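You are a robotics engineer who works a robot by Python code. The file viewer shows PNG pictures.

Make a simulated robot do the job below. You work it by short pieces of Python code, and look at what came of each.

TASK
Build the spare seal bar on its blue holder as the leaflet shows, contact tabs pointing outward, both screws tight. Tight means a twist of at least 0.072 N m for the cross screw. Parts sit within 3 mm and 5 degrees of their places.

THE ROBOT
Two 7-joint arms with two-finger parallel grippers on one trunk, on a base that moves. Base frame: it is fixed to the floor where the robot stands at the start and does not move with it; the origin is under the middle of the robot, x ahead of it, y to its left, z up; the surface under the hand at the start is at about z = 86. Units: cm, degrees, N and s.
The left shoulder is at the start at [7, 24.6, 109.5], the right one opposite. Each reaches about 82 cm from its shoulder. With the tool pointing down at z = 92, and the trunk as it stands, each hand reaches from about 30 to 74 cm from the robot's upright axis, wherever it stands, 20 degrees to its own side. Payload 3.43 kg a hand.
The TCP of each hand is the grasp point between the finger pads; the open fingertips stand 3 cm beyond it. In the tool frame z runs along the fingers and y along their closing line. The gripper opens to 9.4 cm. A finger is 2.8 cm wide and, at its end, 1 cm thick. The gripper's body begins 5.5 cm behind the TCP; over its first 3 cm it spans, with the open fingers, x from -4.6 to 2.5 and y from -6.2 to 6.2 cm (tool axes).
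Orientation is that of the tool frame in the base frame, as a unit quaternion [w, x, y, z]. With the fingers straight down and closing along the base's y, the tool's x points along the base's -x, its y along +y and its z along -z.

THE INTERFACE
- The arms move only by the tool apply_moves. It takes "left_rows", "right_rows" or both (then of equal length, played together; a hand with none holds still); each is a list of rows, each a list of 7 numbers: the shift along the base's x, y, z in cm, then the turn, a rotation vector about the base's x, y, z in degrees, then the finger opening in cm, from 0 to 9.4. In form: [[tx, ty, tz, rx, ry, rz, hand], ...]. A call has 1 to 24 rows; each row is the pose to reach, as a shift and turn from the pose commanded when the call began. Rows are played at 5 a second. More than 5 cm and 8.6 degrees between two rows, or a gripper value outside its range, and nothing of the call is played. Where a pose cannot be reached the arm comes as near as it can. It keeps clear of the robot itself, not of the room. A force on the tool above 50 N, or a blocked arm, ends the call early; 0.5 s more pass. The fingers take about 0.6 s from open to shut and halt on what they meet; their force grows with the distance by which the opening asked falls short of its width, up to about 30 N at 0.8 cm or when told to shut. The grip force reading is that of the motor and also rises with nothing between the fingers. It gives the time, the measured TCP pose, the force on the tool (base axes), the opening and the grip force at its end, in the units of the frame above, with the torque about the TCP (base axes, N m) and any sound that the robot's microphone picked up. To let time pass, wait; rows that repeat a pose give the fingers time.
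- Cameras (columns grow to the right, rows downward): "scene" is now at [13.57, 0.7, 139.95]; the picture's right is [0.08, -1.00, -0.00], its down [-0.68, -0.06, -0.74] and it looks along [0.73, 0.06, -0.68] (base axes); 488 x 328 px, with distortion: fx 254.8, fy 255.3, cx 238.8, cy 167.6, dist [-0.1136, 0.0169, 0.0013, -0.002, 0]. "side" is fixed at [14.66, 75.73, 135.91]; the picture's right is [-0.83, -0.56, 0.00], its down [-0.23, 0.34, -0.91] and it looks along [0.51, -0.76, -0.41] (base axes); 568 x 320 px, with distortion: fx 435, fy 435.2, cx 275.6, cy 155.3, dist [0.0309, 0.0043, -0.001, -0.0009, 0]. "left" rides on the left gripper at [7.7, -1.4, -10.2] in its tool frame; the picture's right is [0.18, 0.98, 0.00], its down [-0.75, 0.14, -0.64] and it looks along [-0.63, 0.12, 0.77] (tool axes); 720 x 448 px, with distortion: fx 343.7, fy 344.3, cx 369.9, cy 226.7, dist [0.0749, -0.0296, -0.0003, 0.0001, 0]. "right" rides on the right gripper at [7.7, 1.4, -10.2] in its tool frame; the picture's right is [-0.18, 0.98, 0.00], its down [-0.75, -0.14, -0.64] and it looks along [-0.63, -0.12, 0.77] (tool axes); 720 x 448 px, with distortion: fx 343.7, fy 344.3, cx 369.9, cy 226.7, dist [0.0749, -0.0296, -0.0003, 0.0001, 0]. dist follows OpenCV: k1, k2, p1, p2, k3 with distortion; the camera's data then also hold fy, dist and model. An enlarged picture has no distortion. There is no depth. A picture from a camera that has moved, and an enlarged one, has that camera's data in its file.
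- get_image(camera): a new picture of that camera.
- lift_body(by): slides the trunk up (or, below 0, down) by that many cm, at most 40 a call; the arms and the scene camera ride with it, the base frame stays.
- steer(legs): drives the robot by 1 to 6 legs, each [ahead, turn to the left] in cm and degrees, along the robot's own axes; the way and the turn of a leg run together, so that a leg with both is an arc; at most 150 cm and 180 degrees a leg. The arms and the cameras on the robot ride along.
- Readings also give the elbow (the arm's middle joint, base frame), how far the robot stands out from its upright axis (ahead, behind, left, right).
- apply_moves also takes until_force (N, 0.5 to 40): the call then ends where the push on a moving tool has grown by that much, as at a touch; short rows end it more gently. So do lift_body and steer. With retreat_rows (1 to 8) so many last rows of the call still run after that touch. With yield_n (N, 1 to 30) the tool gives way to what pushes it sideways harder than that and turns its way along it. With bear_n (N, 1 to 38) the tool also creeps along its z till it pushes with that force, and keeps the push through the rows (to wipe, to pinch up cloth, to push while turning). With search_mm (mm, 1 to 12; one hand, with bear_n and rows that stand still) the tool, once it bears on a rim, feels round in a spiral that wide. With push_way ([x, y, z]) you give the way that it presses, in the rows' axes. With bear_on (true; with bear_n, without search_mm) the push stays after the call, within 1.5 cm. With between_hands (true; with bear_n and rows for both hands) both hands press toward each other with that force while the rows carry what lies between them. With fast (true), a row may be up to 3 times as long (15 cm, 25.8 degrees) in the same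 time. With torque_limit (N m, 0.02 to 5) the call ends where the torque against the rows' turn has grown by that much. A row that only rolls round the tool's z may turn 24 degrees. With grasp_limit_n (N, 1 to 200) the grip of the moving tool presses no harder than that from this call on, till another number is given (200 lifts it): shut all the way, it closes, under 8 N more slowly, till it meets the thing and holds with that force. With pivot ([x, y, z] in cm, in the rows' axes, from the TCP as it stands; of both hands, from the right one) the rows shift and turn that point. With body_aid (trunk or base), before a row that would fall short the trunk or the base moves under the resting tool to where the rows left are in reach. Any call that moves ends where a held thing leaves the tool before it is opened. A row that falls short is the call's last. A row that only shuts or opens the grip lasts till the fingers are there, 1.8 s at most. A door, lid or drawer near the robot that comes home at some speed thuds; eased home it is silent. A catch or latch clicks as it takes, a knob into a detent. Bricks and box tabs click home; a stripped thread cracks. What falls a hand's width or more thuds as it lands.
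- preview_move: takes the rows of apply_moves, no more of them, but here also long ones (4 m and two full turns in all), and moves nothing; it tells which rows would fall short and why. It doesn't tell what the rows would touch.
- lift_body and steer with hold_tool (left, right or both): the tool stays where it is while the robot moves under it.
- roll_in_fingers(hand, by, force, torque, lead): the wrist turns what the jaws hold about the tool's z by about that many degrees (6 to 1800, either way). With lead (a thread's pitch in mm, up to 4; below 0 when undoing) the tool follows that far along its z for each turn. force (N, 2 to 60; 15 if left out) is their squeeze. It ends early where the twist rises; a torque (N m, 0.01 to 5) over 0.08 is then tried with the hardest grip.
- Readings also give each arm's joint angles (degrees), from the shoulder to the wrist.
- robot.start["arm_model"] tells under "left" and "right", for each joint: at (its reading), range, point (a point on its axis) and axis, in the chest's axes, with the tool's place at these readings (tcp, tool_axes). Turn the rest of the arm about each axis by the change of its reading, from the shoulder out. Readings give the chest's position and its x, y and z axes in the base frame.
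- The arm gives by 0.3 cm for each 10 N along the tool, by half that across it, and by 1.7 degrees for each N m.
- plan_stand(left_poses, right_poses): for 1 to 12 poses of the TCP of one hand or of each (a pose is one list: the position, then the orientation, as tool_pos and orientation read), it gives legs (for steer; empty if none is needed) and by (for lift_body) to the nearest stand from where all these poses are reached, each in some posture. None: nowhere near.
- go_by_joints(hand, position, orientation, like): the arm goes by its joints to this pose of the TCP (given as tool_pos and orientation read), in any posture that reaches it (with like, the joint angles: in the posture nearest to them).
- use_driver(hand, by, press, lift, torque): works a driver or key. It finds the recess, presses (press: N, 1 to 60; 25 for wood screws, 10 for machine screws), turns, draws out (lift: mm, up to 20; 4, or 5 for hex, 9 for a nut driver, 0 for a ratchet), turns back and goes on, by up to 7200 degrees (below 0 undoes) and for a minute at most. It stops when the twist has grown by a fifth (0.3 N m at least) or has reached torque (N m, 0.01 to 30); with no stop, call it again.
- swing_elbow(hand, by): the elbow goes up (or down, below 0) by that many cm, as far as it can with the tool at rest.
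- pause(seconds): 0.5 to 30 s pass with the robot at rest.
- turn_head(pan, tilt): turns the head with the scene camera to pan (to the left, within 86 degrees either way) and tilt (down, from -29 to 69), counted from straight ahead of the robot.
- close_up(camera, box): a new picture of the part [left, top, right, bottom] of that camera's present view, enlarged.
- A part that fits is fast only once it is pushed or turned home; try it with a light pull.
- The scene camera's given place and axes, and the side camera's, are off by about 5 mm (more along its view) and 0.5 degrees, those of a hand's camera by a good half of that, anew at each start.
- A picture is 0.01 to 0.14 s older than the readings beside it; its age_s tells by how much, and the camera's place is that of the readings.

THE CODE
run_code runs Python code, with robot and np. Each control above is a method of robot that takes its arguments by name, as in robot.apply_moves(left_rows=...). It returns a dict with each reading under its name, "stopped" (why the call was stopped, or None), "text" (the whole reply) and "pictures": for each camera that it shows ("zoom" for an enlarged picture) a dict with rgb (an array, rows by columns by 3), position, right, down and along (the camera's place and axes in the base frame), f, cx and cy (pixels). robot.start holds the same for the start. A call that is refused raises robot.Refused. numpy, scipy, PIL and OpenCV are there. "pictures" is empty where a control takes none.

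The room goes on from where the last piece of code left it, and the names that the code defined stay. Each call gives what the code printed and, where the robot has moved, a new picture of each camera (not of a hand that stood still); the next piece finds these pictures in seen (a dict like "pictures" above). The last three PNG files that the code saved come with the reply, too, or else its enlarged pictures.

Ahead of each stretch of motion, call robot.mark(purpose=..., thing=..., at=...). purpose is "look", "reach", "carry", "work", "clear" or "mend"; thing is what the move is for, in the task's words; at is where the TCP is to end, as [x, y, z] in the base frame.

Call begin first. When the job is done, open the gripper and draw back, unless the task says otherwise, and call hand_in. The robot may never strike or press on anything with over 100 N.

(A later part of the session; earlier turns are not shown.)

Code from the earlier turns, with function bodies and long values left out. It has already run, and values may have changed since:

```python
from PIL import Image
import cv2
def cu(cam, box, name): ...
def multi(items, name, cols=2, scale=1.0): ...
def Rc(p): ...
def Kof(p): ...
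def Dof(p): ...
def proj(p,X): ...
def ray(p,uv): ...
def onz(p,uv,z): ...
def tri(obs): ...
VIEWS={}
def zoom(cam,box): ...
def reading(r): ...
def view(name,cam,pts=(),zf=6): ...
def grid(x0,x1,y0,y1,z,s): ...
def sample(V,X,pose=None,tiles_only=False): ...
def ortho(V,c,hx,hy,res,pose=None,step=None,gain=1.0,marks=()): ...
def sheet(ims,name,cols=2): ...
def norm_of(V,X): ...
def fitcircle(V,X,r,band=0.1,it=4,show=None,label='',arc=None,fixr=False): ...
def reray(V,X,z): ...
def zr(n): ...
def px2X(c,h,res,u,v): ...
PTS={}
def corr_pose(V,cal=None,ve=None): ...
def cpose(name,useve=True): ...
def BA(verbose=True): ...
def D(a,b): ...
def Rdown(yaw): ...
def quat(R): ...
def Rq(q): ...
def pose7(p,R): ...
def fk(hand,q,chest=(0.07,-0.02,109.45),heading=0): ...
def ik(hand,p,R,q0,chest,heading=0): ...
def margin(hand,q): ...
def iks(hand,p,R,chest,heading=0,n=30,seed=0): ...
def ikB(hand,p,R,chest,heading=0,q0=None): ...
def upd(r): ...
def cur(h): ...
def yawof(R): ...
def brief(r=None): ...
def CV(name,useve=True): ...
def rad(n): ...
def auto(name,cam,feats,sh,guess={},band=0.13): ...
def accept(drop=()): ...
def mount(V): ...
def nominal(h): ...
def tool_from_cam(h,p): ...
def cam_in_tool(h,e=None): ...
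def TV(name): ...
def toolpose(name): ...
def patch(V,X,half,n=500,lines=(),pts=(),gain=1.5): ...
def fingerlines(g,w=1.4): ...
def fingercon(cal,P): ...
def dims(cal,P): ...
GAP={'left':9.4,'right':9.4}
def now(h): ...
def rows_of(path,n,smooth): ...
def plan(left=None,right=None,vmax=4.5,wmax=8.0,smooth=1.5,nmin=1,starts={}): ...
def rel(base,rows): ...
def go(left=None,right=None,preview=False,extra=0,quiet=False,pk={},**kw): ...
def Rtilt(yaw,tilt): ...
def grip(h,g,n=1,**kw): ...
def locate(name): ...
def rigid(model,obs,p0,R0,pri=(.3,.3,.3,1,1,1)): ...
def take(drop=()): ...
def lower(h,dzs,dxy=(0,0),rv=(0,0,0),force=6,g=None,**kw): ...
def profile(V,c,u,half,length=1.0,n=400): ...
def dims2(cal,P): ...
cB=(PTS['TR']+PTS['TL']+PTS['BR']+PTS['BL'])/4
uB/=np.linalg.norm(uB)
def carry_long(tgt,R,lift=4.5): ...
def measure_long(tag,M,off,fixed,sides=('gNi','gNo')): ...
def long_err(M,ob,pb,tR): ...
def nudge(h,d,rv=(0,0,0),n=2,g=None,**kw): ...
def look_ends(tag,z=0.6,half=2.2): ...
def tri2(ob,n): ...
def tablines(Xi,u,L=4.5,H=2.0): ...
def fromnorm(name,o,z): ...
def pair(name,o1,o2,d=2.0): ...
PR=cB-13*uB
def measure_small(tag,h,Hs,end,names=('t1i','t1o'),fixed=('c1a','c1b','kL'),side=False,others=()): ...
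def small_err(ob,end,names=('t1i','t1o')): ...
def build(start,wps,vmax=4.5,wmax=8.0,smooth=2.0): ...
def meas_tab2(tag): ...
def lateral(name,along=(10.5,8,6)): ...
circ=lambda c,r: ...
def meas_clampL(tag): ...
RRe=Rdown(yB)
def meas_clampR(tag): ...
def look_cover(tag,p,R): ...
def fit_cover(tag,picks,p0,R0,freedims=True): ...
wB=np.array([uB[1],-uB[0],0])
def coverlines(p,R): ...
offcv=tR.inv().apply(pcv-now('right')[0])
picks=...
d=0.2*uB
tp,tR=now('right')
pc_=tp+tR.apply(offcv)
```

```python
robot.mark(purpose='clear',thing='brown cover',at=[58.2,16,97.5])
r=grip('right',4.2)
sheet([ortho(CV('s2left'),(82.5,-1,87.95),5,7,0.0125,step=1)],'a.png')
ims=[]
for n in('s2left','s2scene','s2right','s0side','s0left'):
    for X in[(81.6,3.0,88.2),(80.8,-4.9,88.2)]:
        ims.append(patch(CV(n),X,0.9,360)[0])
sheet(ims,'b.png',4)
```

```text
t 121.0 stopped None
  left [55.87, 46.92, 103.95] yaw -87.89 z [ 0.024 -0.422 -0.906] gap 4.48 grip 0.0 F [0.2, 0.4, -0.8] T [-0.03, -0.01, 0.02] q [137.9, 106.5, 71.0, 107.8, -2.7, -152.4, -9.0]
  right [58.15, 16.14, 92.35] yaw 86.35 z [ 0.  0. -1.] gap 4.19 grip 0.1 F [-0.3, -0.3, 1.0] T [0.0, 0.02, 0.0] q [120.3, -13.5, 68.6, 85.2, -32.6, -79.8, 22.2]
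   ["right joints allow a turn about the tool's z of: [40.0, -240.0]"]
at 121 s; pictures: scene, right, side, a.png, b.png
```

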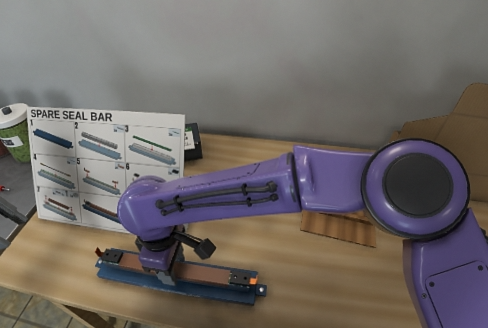

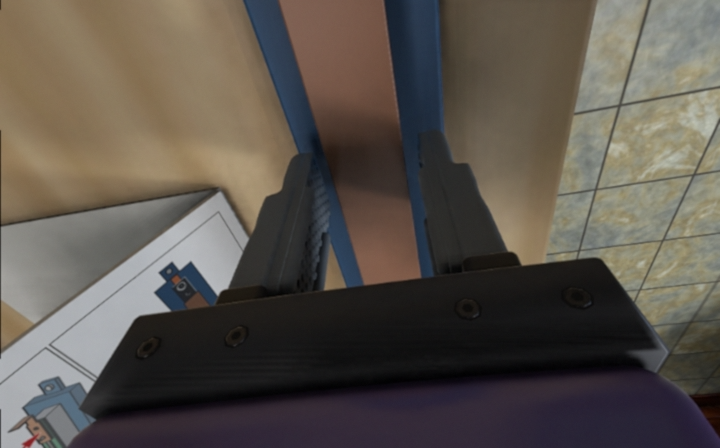

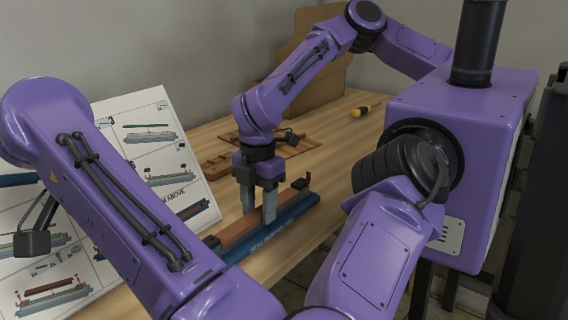

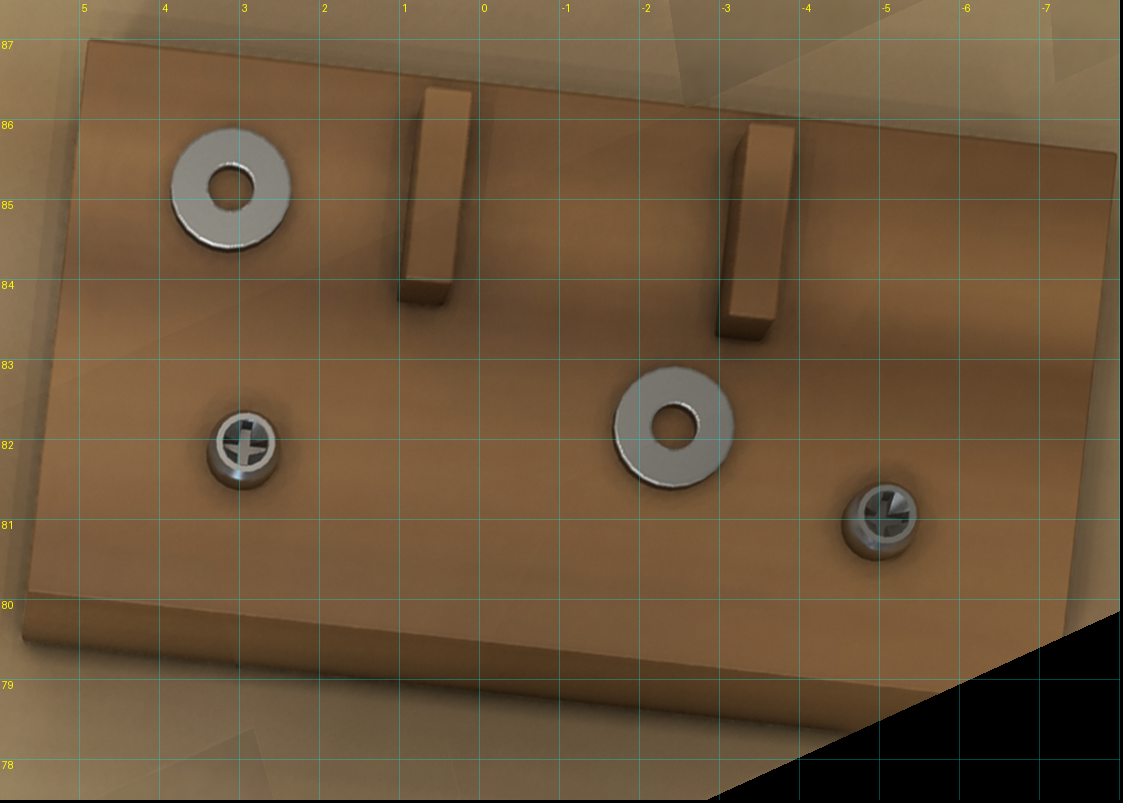

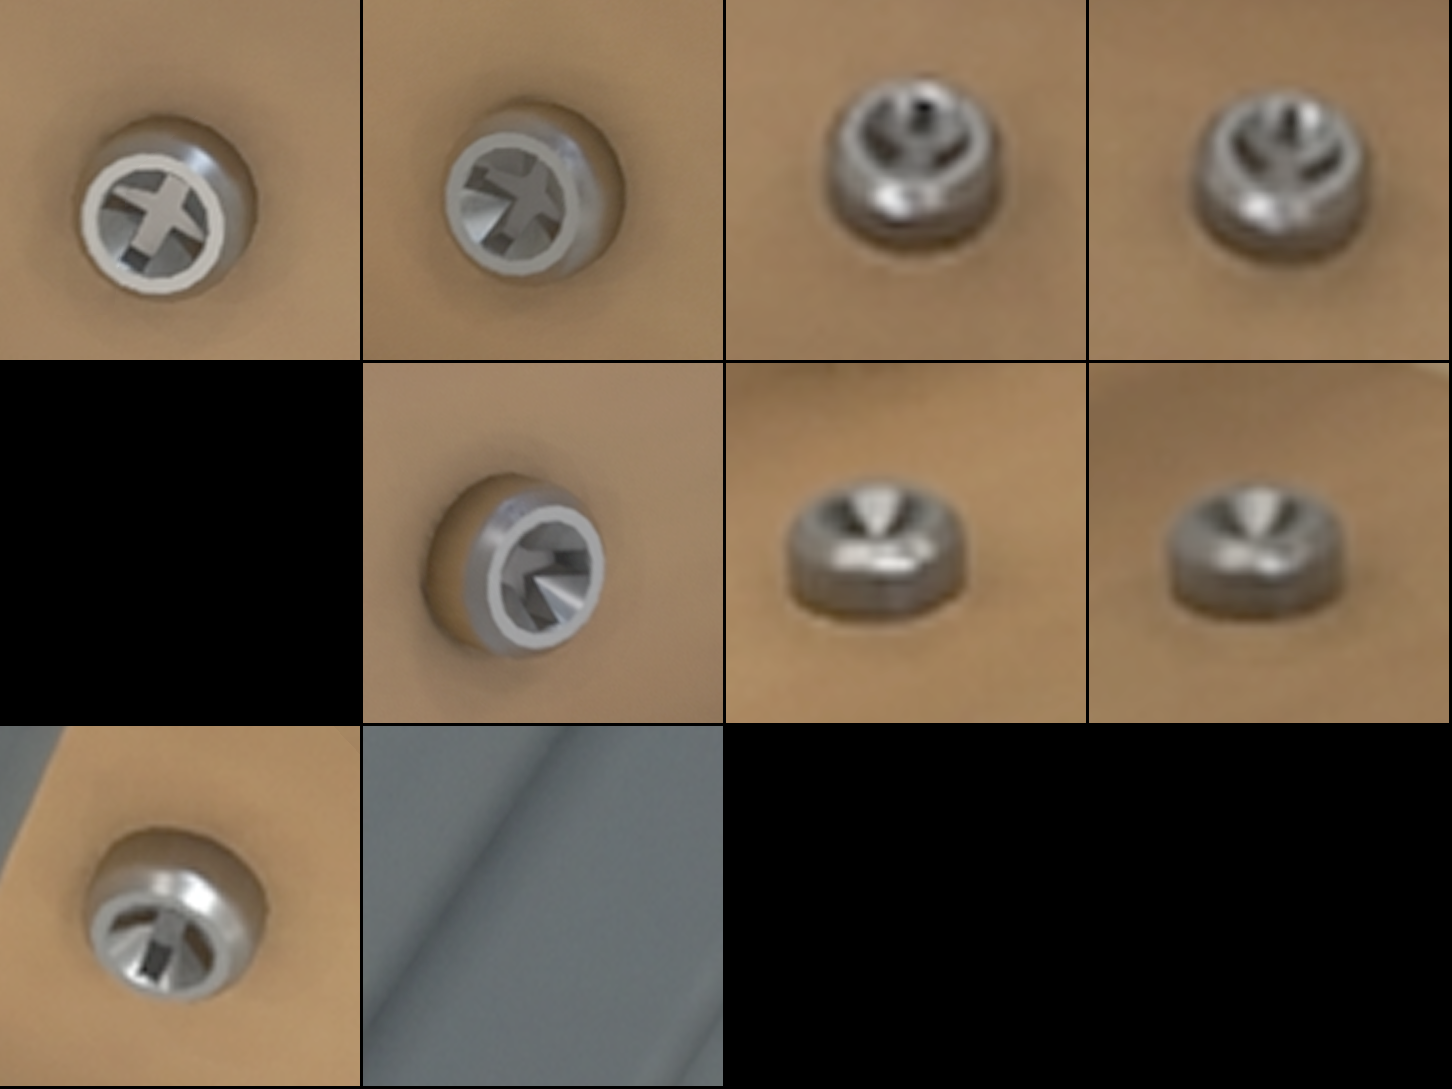

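```python
W2=PTS['w2'].copy(); Rw2=Rdown(148); ZBL=W2[2]-0.12
Pw2=W2-Rw2.apply([0.35,0,0]); Pw2[2]=ZBL+3.05
tp,tR=now('right')
Rw=[(tp+[0,0,4.5],tR,4.2,3.0),(Pw2+[-3,1.5,5.5],Rw2,2.1),(Pw2+[0,0,1.5],Rw2,2.1,2.2)]
st,rows=go(right=Rw,preview=True)
robot.mark(purpose='reach',thing='washer',at=[float(x) for x in Pw2])
r=go(right=Rw)
def ring(name,X,r0,sh,band=0.1,**kw):
    V=CV(name); Xf,rr,e=fitcircle(V,X,r0,band=band,show=sh,label=name,**kw); return Xf,rr,e
sh=[]
auto('s46right','right',['w2','w1'],sh); accept(); locate('s46right')
tp,tR=toolpose('s46right'); print(tp,tR.inv().apply(W2-tp))
sheet(sh+[ortho(CV('s46right'),W2,3.5,3.5,0.012,step=1)],'a.png',3)
```

```text
14 rows: every row is in reach
t 124.4 stopped None
  left [55.87, 46.9, 103.96] yaw -87.89 z [ 0.024 -0.422 -0.906] gap 4.48 grip 0.1 F [-0.3, -0.6, 0.0] T [0.01, -0.03, 0.04] q [138.2, 106.8, 70.4, 108.0, -3.3, -152.0, -9.5]
  right [81.68, -2.27, 92.29] yaw 148.20 z [-0.001  0.002 -1.   ] gap 2.15 grip 0.1 F [1.1, 0.2, 0.5] T [0.0, -0.01, -0.01] q [98.1, 8.9, 78.7, 60.4, -45.8, -103.0, -65.7]
   ["right joints allow a turn about the tool's z of: [270.0, -120.0]"]
   right 14 rows; at [81.803 -2.339 92.37 ] yaw 148.03 miss [-0.03  -0.117 -0.087] [0.083 0.126 0.028]
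s46right w2 [82.213 -2.53  88.027] d [ 0.083 -0.122] r 0.742 e 0.003
s46right w1 [85.205  3.027 88.028] d [ 0.101 -0.096] r 0.741 e 0.004
locate s46right [-0.079  0.101 -0.011  0.032  0.039  0.015] res 0.015603315027701353
[81.716 -2.234 92.366] [ 0.458 -0.071  4.337]
at 124 s; pictures: scene, right, side, a.png
```

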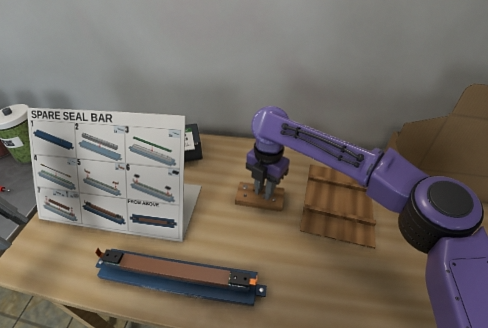

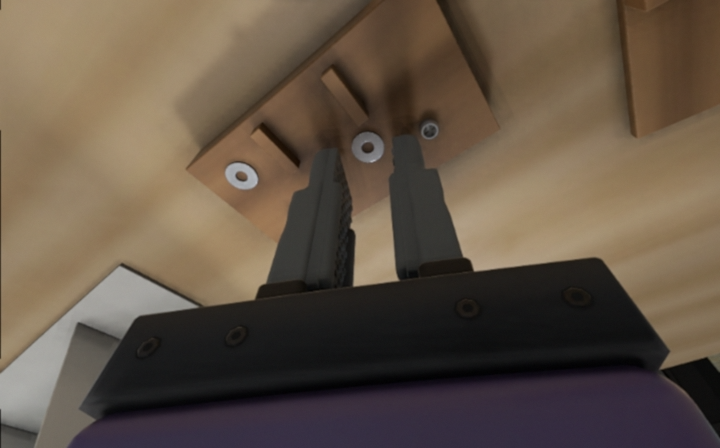

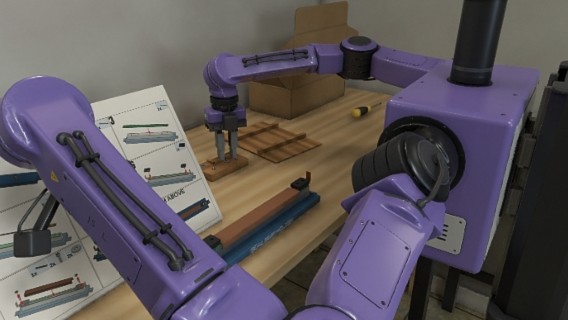

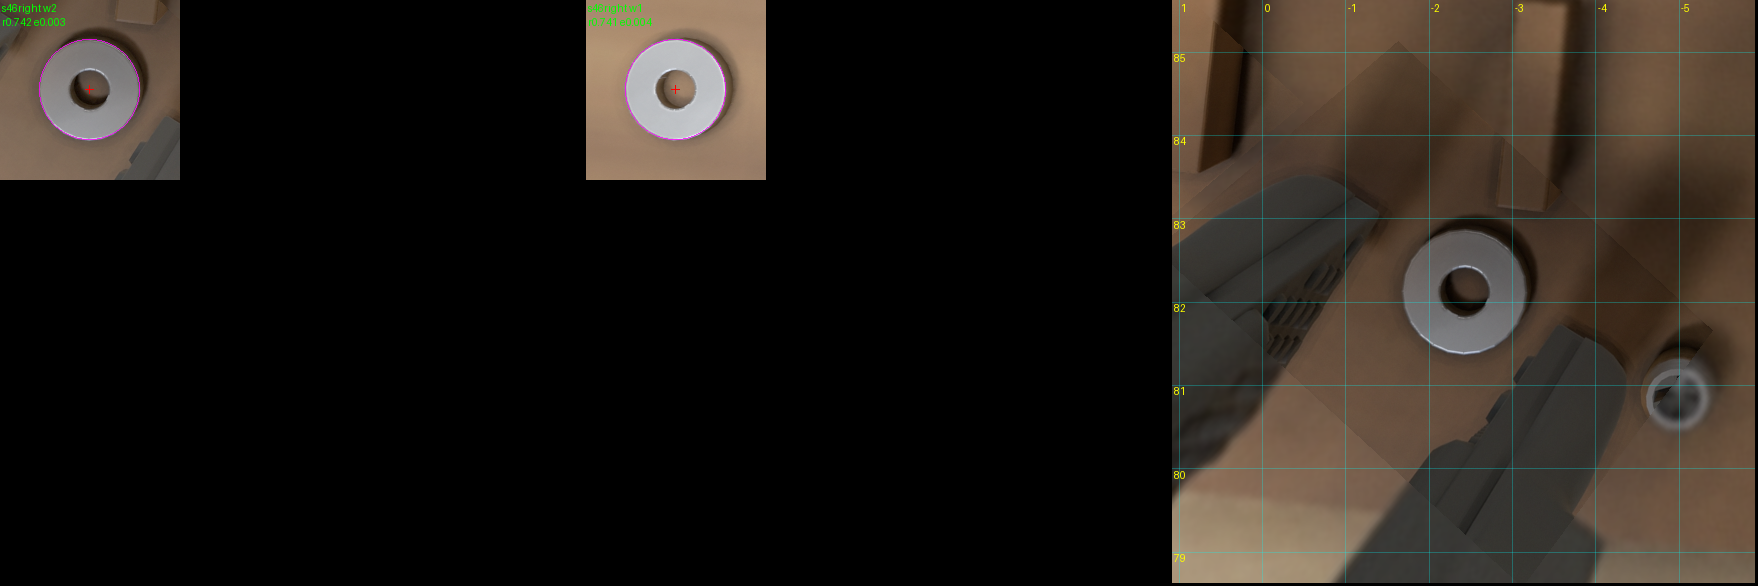

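```python
d=tR.apply([0.08,-0.05,0])
r=lower('right',[0.4,0.8,1.1,1.28,1.4,1.5,1.6],dxy=d[:2],force=2.5)
sh=[]
auto('s47right','right',['w2','w1'],sh); accept(); locate('s47right')
tp,tR=toolpose('s47right'); print(tp,tR.inv().apply(W2-tp))
```

```text
t 126.4 stopped stopped in row 7 (right hand): the force on the tool changed by as much as was asked; the commanded pose now lies on the row's line, as far along as the tool got
  left [55.86, 46.9, 103.96] yaw -87.89 z [ 0.024 -0.422 -0.906] gap 4.48 grip 0.1 F [0.1, 0.1, -0.6] T [0.0, 0.02, 0.03] q [138.2, 106.8, 70.4, 108.0, -3.3, -152.0, -9.5]
  right [82.03, -2.02, 90.97] yaw 148.20 z [ 0. -0. -1.] gap 2.14 grip 0.5 F [-0.2, -0.7, -0.1] T [-0.01, -0.02, 0.04] q [97.0, 8.0, 77.9, 59.1, -46.9, -101.3, -66.9]
   ["right joints allow a turn about the tool's z of: [270.0, -110.0]", "stopped in row 7 (right hand): the force on the tool changed by as much as was asked; the commanded pose now lies on the row's line, as far along as the tool got"]
   cam-based [82.018 -2.053 91.08 ] yaw 148.04 [-0.002  0.    -1.   ]
s47right w2 [82.142 -2.406 88.027] d [0.012 0.002] r 0.742 e 0.002
s47right w1 [85.144  3.177 88.028] d [0.04  0.054] r 0.744 e 0.004
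locate s47right [-0.039  0.014 -0.059 -0.017  0.014  0.014] res 0.014228590305355835
[81.975 -2.044 91.021] [0.329 0.224 2.993]
at 126 s; pictures: scene, right, side, 949_zoom.png, 950_zoom.png
```

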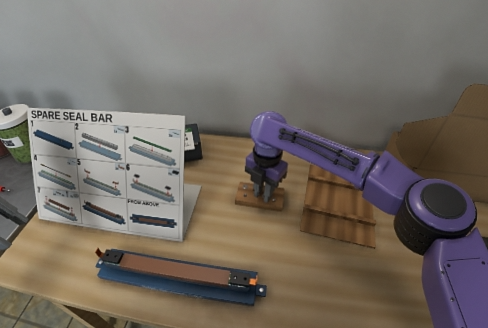

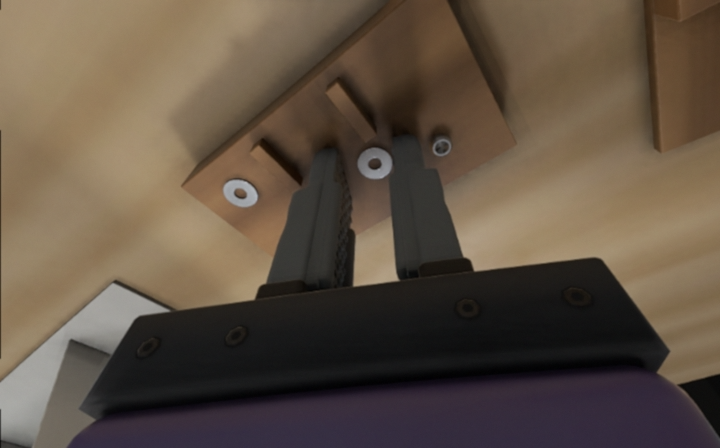

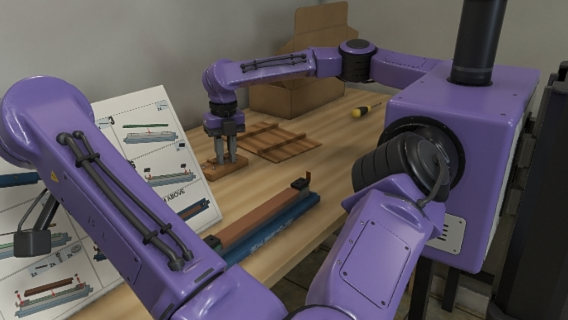

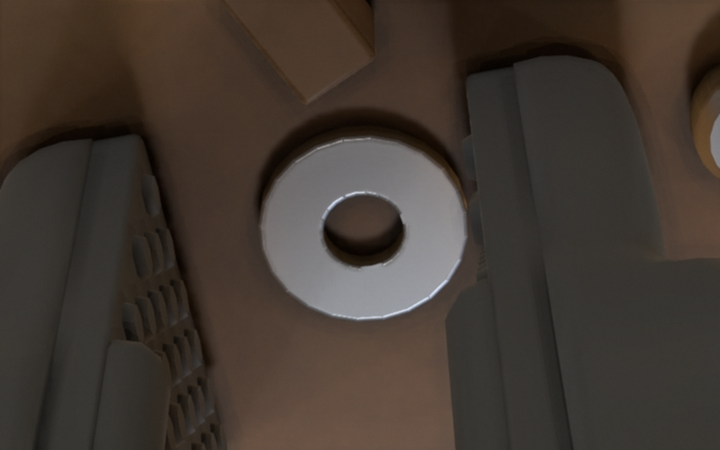

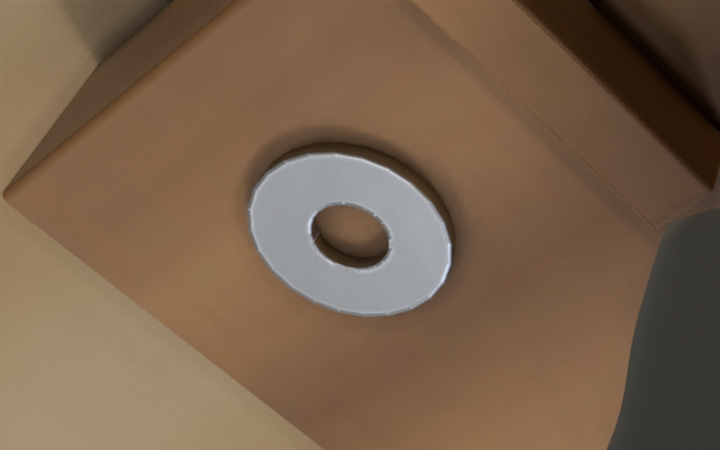

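```python
r=upd(robot.apply_moves(right_rows=[[0,0,0,0,0,0,2.1],[0,0,0,0,0,0,2.1],[0,0,0,0,0,0,0]],bear_n=3,grasp_limit_n=12)); GAP['right']=0; brief()
def washer_in_tool(name,guess,sh):
    h=VIEWS[name]['cam']; tp,tR=toolpose(name); view(name,h,[tp+tR.apply(guess)]); T=TV(name)
    X,rr,e=fitcircle(T,guess,0.74,band=0.25,it=2); X,rr,e=fitcircle(T,X,rr,band=0.06,show=sh,label=name)
    X2,r2,e2=fitcircle(T,X,0.29,band=0.06,show=sh,label=name)
    c=T['full']['position']; Xs=c+(X-c)*0.742/rr
    print(name,'washer',X,'r %.3f e %.3f'%(rr,e),'hole',X2,'r %.3f'%r2,'by size',Xs); return X,Xs
sh=[]
view('s48right','right',[])
HW,_=washer_in_tool('s48right',np.array([0.33,0,2.95]),sh)
sheet([patch(TV('s48right'),HW,1.6,600)[0]]+sh,'a.png',3)
```

```text
t 127.5 stopped None
  left [55.84, 46.89, 103.96] yaw -87.99 z [ 0.022 -0.423 -0.906] gap 4.48 grip 0.0 F [-0.2, 0.5, 0.4] T [-0.01, -0.01, -0.02] q [138.2, 106.8, 70.4, 108.0, -3.3, -152.0, -9.5]
  right [82.01, -2.01, 90.97] yaw 148.31 z [ 0. -0. -1.] gap 1.35 grip 11.3 F [0.2, -0.1, 2.1] T [0.0, 0.01, 0.03] q [97.0, 7.9, 77.8, 59.1, -46.8, -101.3, -67.0]
   ["right joints allow a turn about the tool's z of: [270.0, -110.0]"]
s48right washer [ 0.35  -0.018  2.95 ] r 0.732 e 0.004 hole [ 0.355 -0.019  2.95 ] r 0.289 by size [ 0.249 -0.037  3.131]
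at 128 s; pictures: scene, right, side, a.png
```

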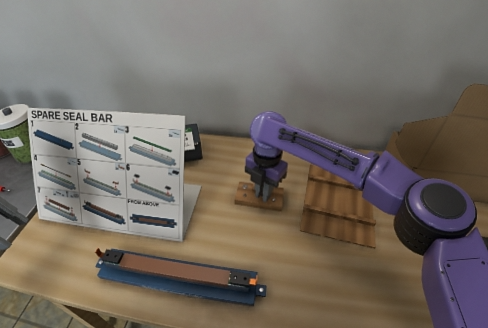

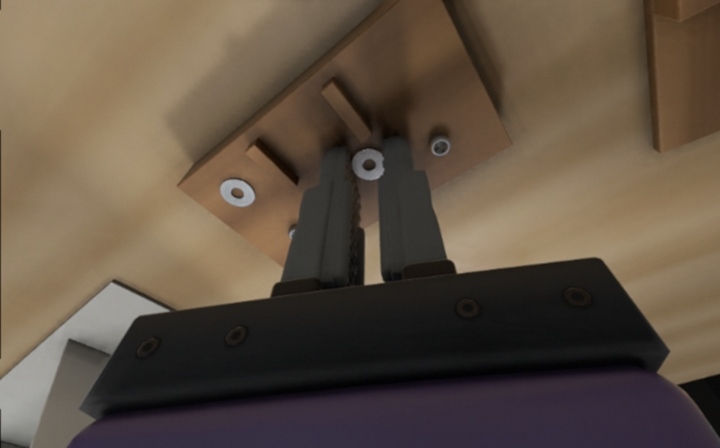

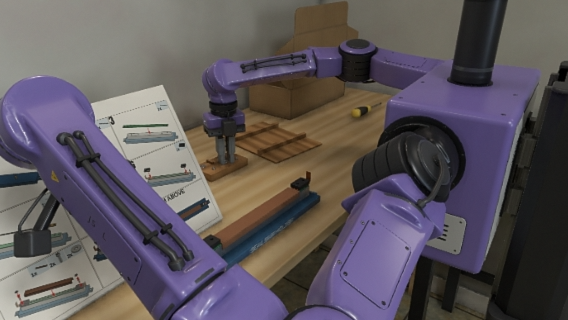

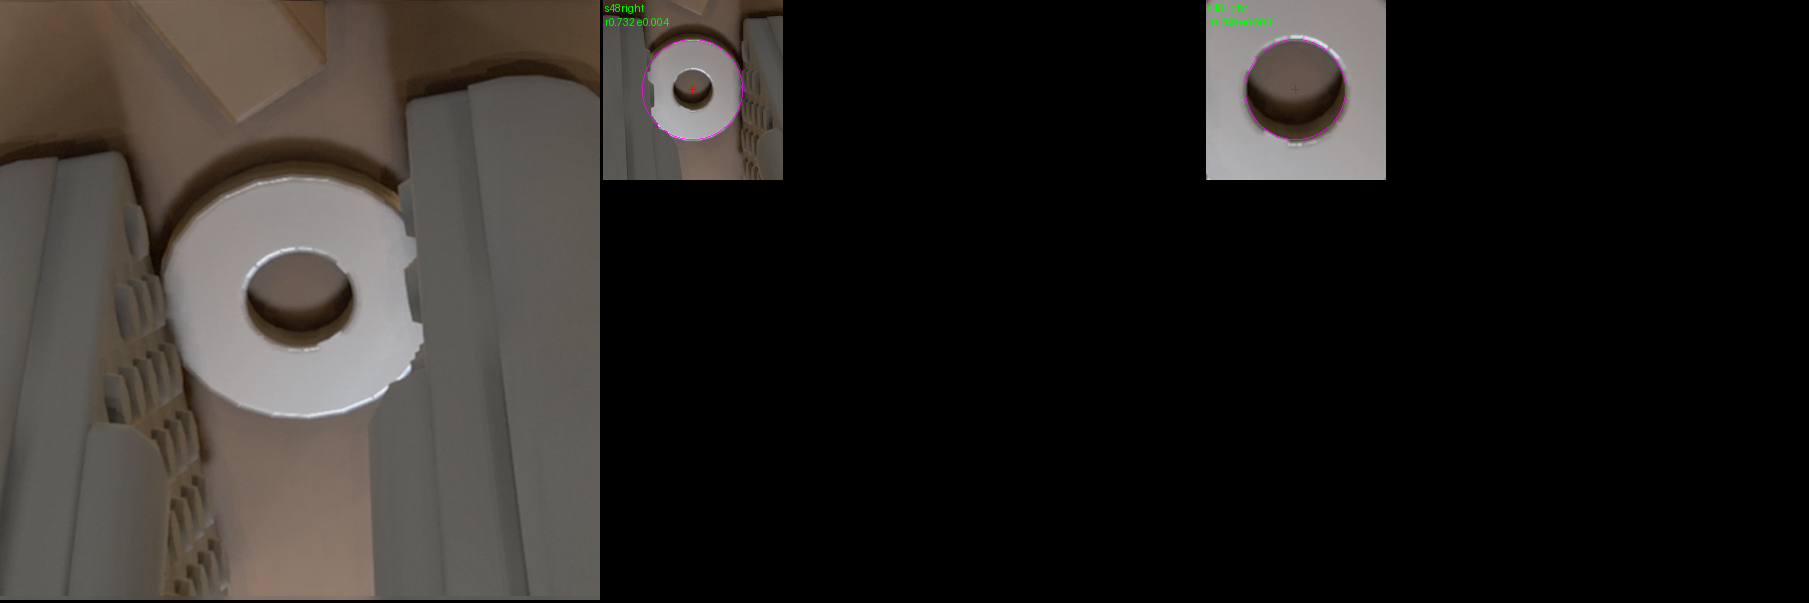

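```python
TRp=cB-15*uB; TLp=cB+15*uB; ZC=1.40
tp,tR=now('right')
HW=np.array([0.34,-0.02,2.97])
Pt=TRp+[0,-0.04,ZC+0.15+1.3]-RRe.apply(HW); print(Pt)
Rw=[(tp+[0,0,1.0],tR,0,1.0),(tp+[-0.5,0,4.5],tR,0,3.0),(Pt+[1.5,0,2.0],RRe,0,4.0),(Pt,RRe,0,1.5)]
robot.mark(purpose='carry',thing='washer',at=[float(Pt[0]),float(Pt[1]),94.4])
r=go(right=Rw)
sh=[]
auto('s49right','right',['kR'],sh); accept(); locate('s49right')
HW,_=washer_in_tool('s49right',HW,sh)
view('s49right','right',[TRp+[0,0,ZC],PR+[0,0,ZC],TRp+[0,-1,ZC]])
circ=lambda c,r:[c+r*np.array([np.cos(t),np.sin(t),0]) for t in np.linspace(0,6.3,40)]
sheet([patch(CV('s49right'),TRp+[0,0,ZC+.5],2.2,700,lines=[circ(TRp+[0,0,ZC],.31),circ(PR+[0,0,ZC],.31)])[0]]+sh,'a.png',4)
```

```text
[57.143  1.566 95.711]
t 130.8 stopped None
  left [55.87, 46.91, 103.96] yaw -87.89 z [ 0.024 -0.422 -0.906] gap 4.48 grip 0.0 F [-0.4, -0.1, -0.7] T [0.02, 0.0, -0.02] q [138.3, 106.9, 70.3, 108.0, -3.4, -152.0, -9.6]
  right [57.21, 1.66, 95.81] yaw 86.35 z [ 0.003 -0.006 -1.   ] gap 1.35 grip 11.8 F [-0.3, 0.1, 0.1] T [0.01, -0.01, 0.01] q [128.1, 14.8, 67.2, 115.2, -36.9, -78.8, 22.4]
   ["right joints allow a turn about the tool's z of: [200.0, -250.0]"]
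   right 14 rows; at [57.143  1.631 95.931] yaw 86.28 miss [0.    0.065 0.219] [-0.173 -0.103 -0.031]
s49right kR [56.948 -2.517 86.688] d [-0.    -0.106] r 0.465 e 0.012
locate s49right [-0.001  0.081  0.012  0.052 -0.     0.004] res 0.004938886391099653
s49right washer [ 0.335 -0.012  2.97 ] r 0.735 e 0.004 hole [ 0.331 -0.019  2.97 ] r 0.288 by size [ 0.262 -0.025  3.101]
at 131 s; pictures: scene, right, side
```

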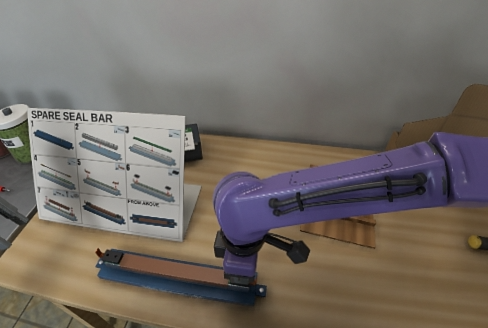

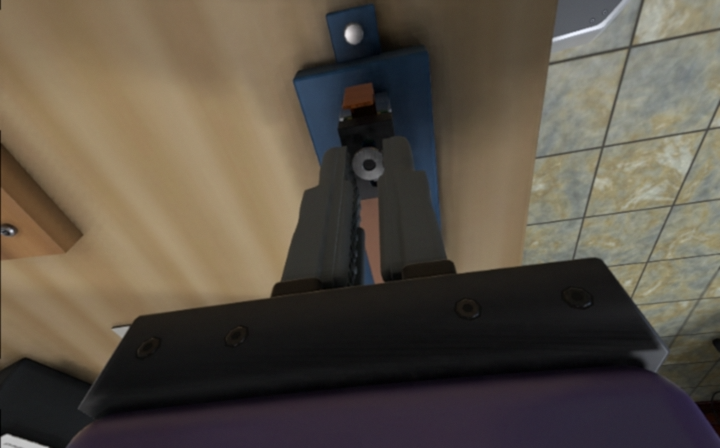

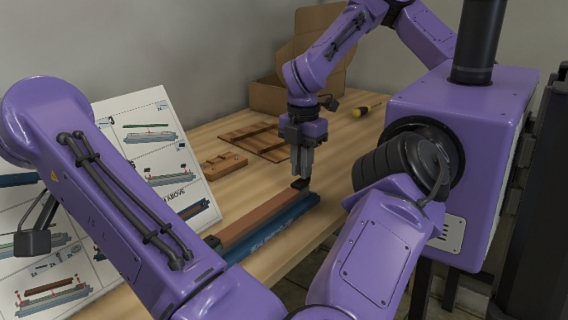

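```python
tp,tR=toolpose('s49right'); Wp=tp+tR.apply(HW); print(Wp-TRp)
sheet([patch(CV('s49right'),TRp+[0,0,ZC+.3],2.2,800,lines=[circ(TRp+[0,0,ZC],.31),circ(PR+[0,0,ZC],.31)],gain=2.2)[0]],'b.png')
```

```text
[-0.004  0.115  3.089]
at 131 s; pictures: b.png
```

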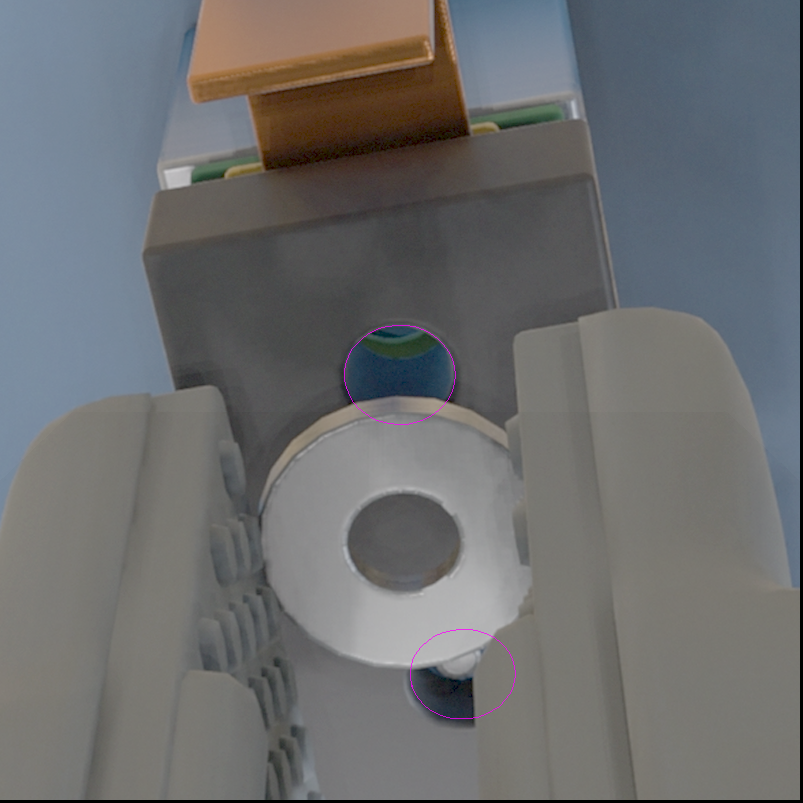

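```python
r=lower('right',[0.4,0.8,1.1,1.3,1.42],dxy=(0,-0.13),force=2.5)
def look_washer(tag,h,end,HWg):
    sh=[]; k='kR' if end<0 else 'kL'; T_=cB+15*end*uB
    auto(tag+h,h,[k],sh); accept(); locate(tag+h)
    HWn,_=washer_in_tool(tag+h,HWg,sh)
    tp,tR=toolpose(tag+h); print('washer - thread',tp+tR.apply(HWn)-T_)
    view(tag+h,h,[T_+[0,0,ZC],T_+[0,0,ZC]-2*end*uB,T_+[0,0,ZC]+end*uB])
    sheet([patch(CV(tag+h),T_+[0,0,ZC+.1],1.4,700,lines=[circ(T_+[0,0,ZC],.31)],gain=2.2)[0]]+sh,'b.png',4)
    return HWn
HW=look_washer('s50','right',-1,HW)
```

```text
t 132.6 stopped stopped in row 5 (right hand): the force on the tool changed by as much as was asked; the commanded pose now lies on the row's line, as far along as the tool got
  left [55.86, 46.9, 103.96] yaw -87.89 z [ 0.024 -0.422 -0.906] gap 4.48 grip 0.1 F [-0.2, -0.1, 0.2] T [0.0, 0.0, 0.0] q [138.1, 106.7, 70.6, 107.9, -3.1, -152.1, -9.4]
  right [57.06, 1.39, 94.43] yaw 86.44 z [ 0.004 -0.004 -1.   ] gap 1.35 grip 11.4 F [-0.8, 0.6, 0.0] T [0.01, -0.02, -0.01] q [126.4, 14.7, 66.7, 116.0, -39.6, -77.7, 23.2]
   ["right joints allow a turn about the tool's z of: [200.0, -250.0]", "stopped in row 5 (right hand): the force on the tool changed by as much as was asked; the commanded pose now lies on the row's line, as far along as the tool got"]
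   cam-based [56.999  1.683 94.473] yaw 86.38 [ 0.004 -0.003 -1.   ]
s50right kR [56.981 -2.32  86.688] d [0.033 0.091] r 0.464 e 0.008
locate s50right [-0.024 -0.07  -0.015 -0.043  0.016 -0.001] res 0.004991186080415893
s50right washer [ 0.332 -0.019  2.97 ] r 0.752 e 0.004 hole [ 0.33 -0.02  2.97] r 0.285 by size [ 0.43  -0.001  2.795]
washer - thread [-0.16  -0.005  1.592]
at 133 s; pictures: scene, right, side
```

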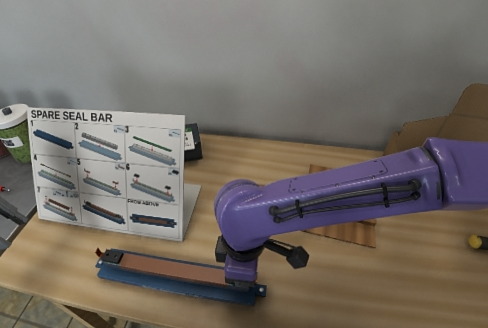

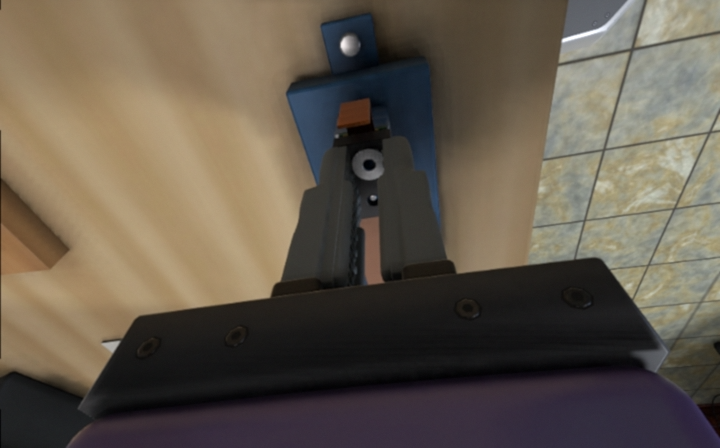

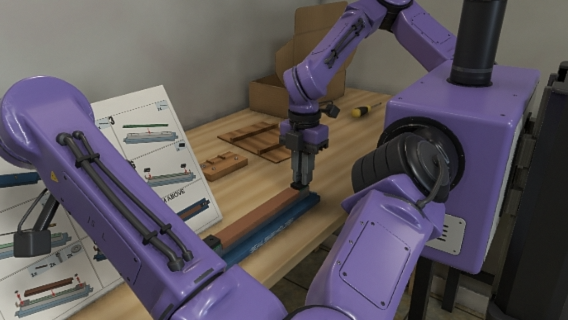

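```python
def sheet(ims,name,cols=2):
    h=max(i.shape[0] for i in ims)+3; w=max(i.shape[1] for i in ims)+3
    cols=max(1,min(cols,1990//w)); rows=(len(ims)+cols-1)//cols
    out=np.zeros((rows*h,min(cols,len(ims))*w,3),np.uint8)
    for k,i in enumerate(ims): out[(k//cols)*h:(k//cols)*h+i.shape[0],(k%cols)*w:(k%cols)*w+i.shape[1]]=i
    if out.shape[0]>1990: out=cv2.resize(out,None,fx=1990/out.shape[0],fy=1990/out.shape[0],interpolation=cv2.INTER_AREA)
    Image.fromarray(out).save(name)
X=TRp+[0,0,ZC+.1]
view('s50left','left',[X]); view('s50side','side',[X])
sheet([patch(CV('s50right'),X,2.0,900,lines=[circ(TRp+[0,0,ZC],.31),circ(PR+[0,0,ZC],.31)],gain=2.2)[0],patch(CV('s50left'),X,2,600,gain=2)[0]],'b.png')
```

```text
at 133 s; pictures: b.png
```

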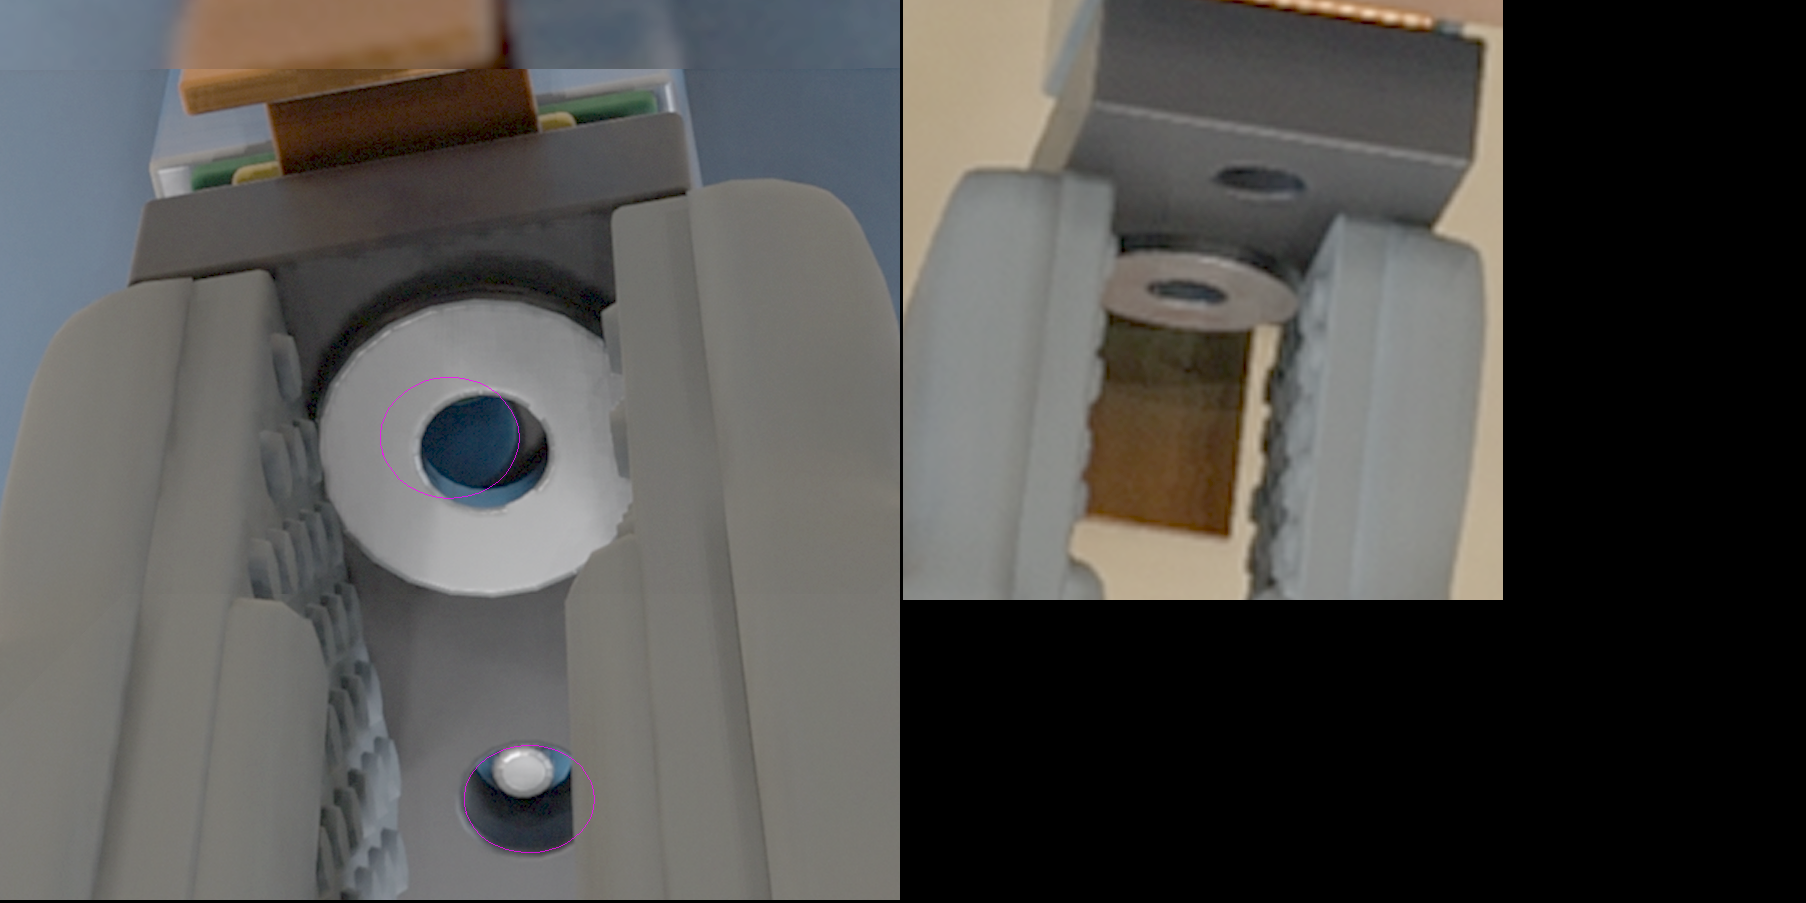

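```python
r=nudge('right',(0.18,0,0.04),n=1)
def look_washer(tag,h,end,HWg):
    sh=[]; k='kR' if end<0 else 'kL'; T_=cB+15*end*uB
    auto(tag+h,h,[k],sh); accept(); locate(tag+h)
    HWn,_=washer_in_tool(tag+h,HWg,sh)
    tp,tR=toolpose(tag+h); print('washer - thread',tp+tR.apply(HWn)-T_)
    view(tag+h,h,[T_+[0,0,ZC],T_+[0,0,ZC]-2*end*uB,T_+[0,0,ZC]+end*uB])
    sheet([patch(CV(tag+h),T_+[0,0,ZC+.1],2.0,900,lines=[circ(T_+[0,0,ZC],.31),circ(T_+[0,0,ZC]-2*end*uB,.31)],gain=2.2)[0]],'b.png',4)
    return HWn
HW=look_washer('s51','right',-1,HW)
```

```text
t 133.1 stopped None
  left [55.87, 46.91, 103.95] yaw -87.89 z [ 0.024 -0.422 -0.906] gap 4.48 grip 0.0 F [0.4, -0.6, -0.1] T [0.0, 0.02, 0.01] q [138.1, 106.7, 70.6, 107.9, -3.1, -152.1, -9.4]
  right [57.12, 1.63, 94.48] yaw 86.44 z [ 0.003 -0.006 -1.   ] gap 1.35 grip 11.4 F [-0.1, 0.5, -0.4] T [0.02, -0.01, 0.0] q [126.4, 14.7, 66.8, 115.8, -39.4, -77.8, 23.1]
   ["right joints allow a turn about the tool's z of: [200.0, -250.0]"]
   cam-based [57.199  1.478 94.444] yaw 86.33 [ 0.001 -0.006 -1.   ]
s51right kR [57.05  -2.607 86.688] d [ 0.102 -0.196] r 0.463 e 0.008
locate s51right [-0.082  0.161  0.014  0.074  0.046  0.015] res 0.00789476956025092
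s51right washer [ 0.332 -0.017  2.97 ] r 0.752 e 0.014 hole [ 0.329 -0.02   2.97 ] r 0.286 by size [0.432 0.002 2.79 ]
washer - thread [-0.037  0.041  1.606]
at 133 s; pictures: scene, side, b.png
```

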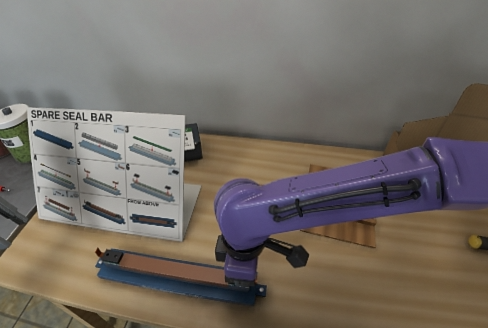

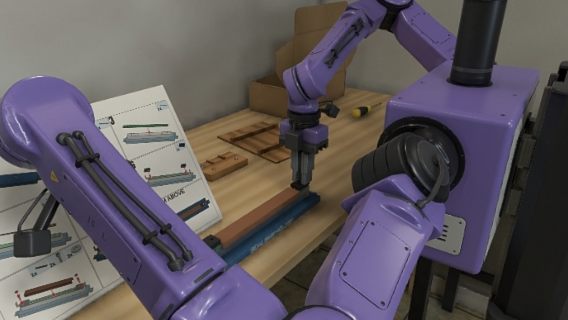

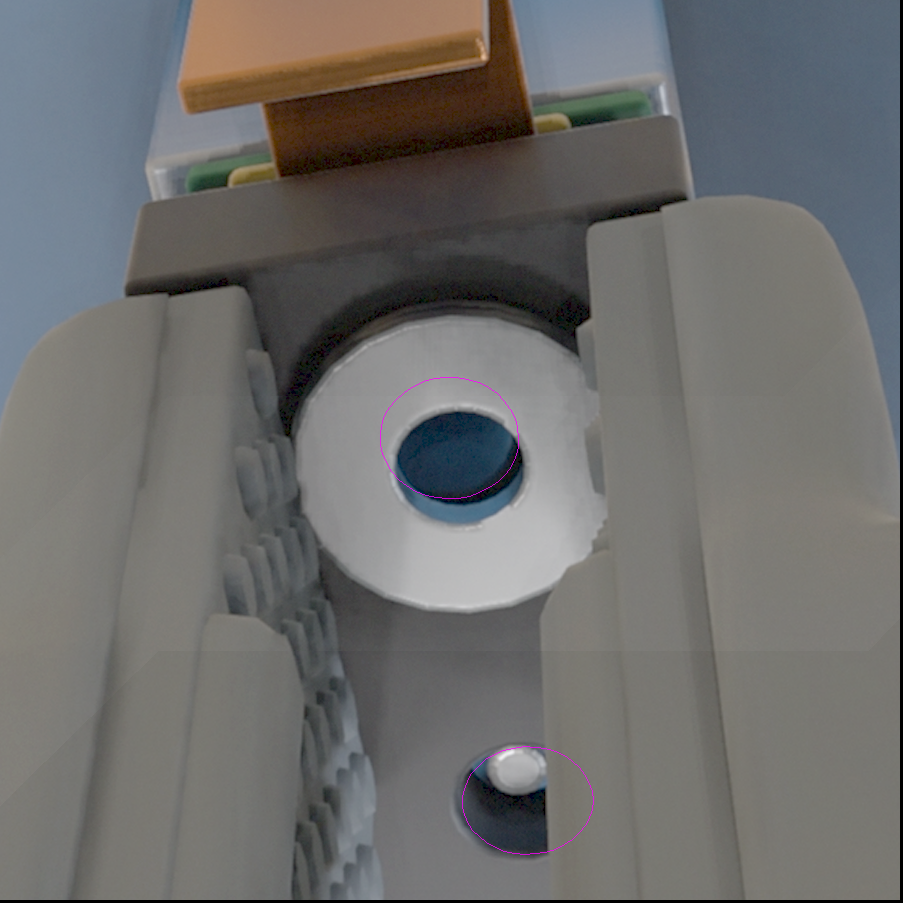

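```python
r=nudge('right',(0.04,-0.08,-0.06),n=1)
robot.mark(purpose='clear',thing='washer',at=[57.15,1.5,98])
r=grip('right',2.1)
HW=look_washer('s52','right',-1,HW)
```

```text
t 133.7 stopped None
  left [55.87, 46.91, 103.96] yaw -87.89 z [ 0.024 -0.422 -0.906] gap 4.48 grip 0.0 F [-0.2, 0.0, -0.1] T [0.0, -0.04, 0.05] q [138.1, 106.7, 70.6, 107.9, -3.1, -152.1, -9.4]
  right [57.28, 1.51, 94.34] yaw 86.44 z [ 0.003 -0.006 -1.   ] gap 1.35 grip 12.1 F [-0.8, 0.4, -0.1] T [-0.01, 0.02, -0.01] q [126.3, 14.8, 66.6, 115.7, -39.6, -77.8, 22.9]
   ["right joints allow a turn about the tool's z of: [200.0, -250.0]"]
   cam-based [57.341  1.517 94.452] yaw 86.34 [ 0.003 -0.005 -1.   ]
t 134.3 stopped None
  left [55.88, 46.9, 103.95] yaw -87.89 z [ 0.024 -0.422 -0.906] gap 4.48 grip 0.2 F [0.9, -1.0, 0.7] T [0.01, -0.01, 0.01] q [138.1, 106.7, 70.6, 107.9, -3.1, -152.1, -9.4]
  right [57.32, 1.51, 94.32] yaw 86.44 z [ 0.003 -0.006 -1.   ] gap 2.13 grip 0.2 F [0.7, 0.6, 0.7] T [-0.02, 0.02, 0.01] q [126.3, 14.8, 66.6, 115.7, -39.6, -77.8, 22.9]
   ["right joints allow a turn about the tool's z of: [200.0, -250.0]"]
s52right kR [57.102 -2.485 86.688] d [ 0.154 -0.073] r 0.466 e 0.011
locate s52right [-0.126  0.058  0.002  0.035  0.063  0.015] res 0.008681296600891874
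s52right washer [0.289 0.238 2.97 ] r 0.763 e 0.009 hole [0.284 0.232 2.97 ] r 0.292 by size [0.495 0.27  2.603]
washer - thread [-0.146  0.03   1.585]
at 134 s; pictures: scene, right, side, b.png
```

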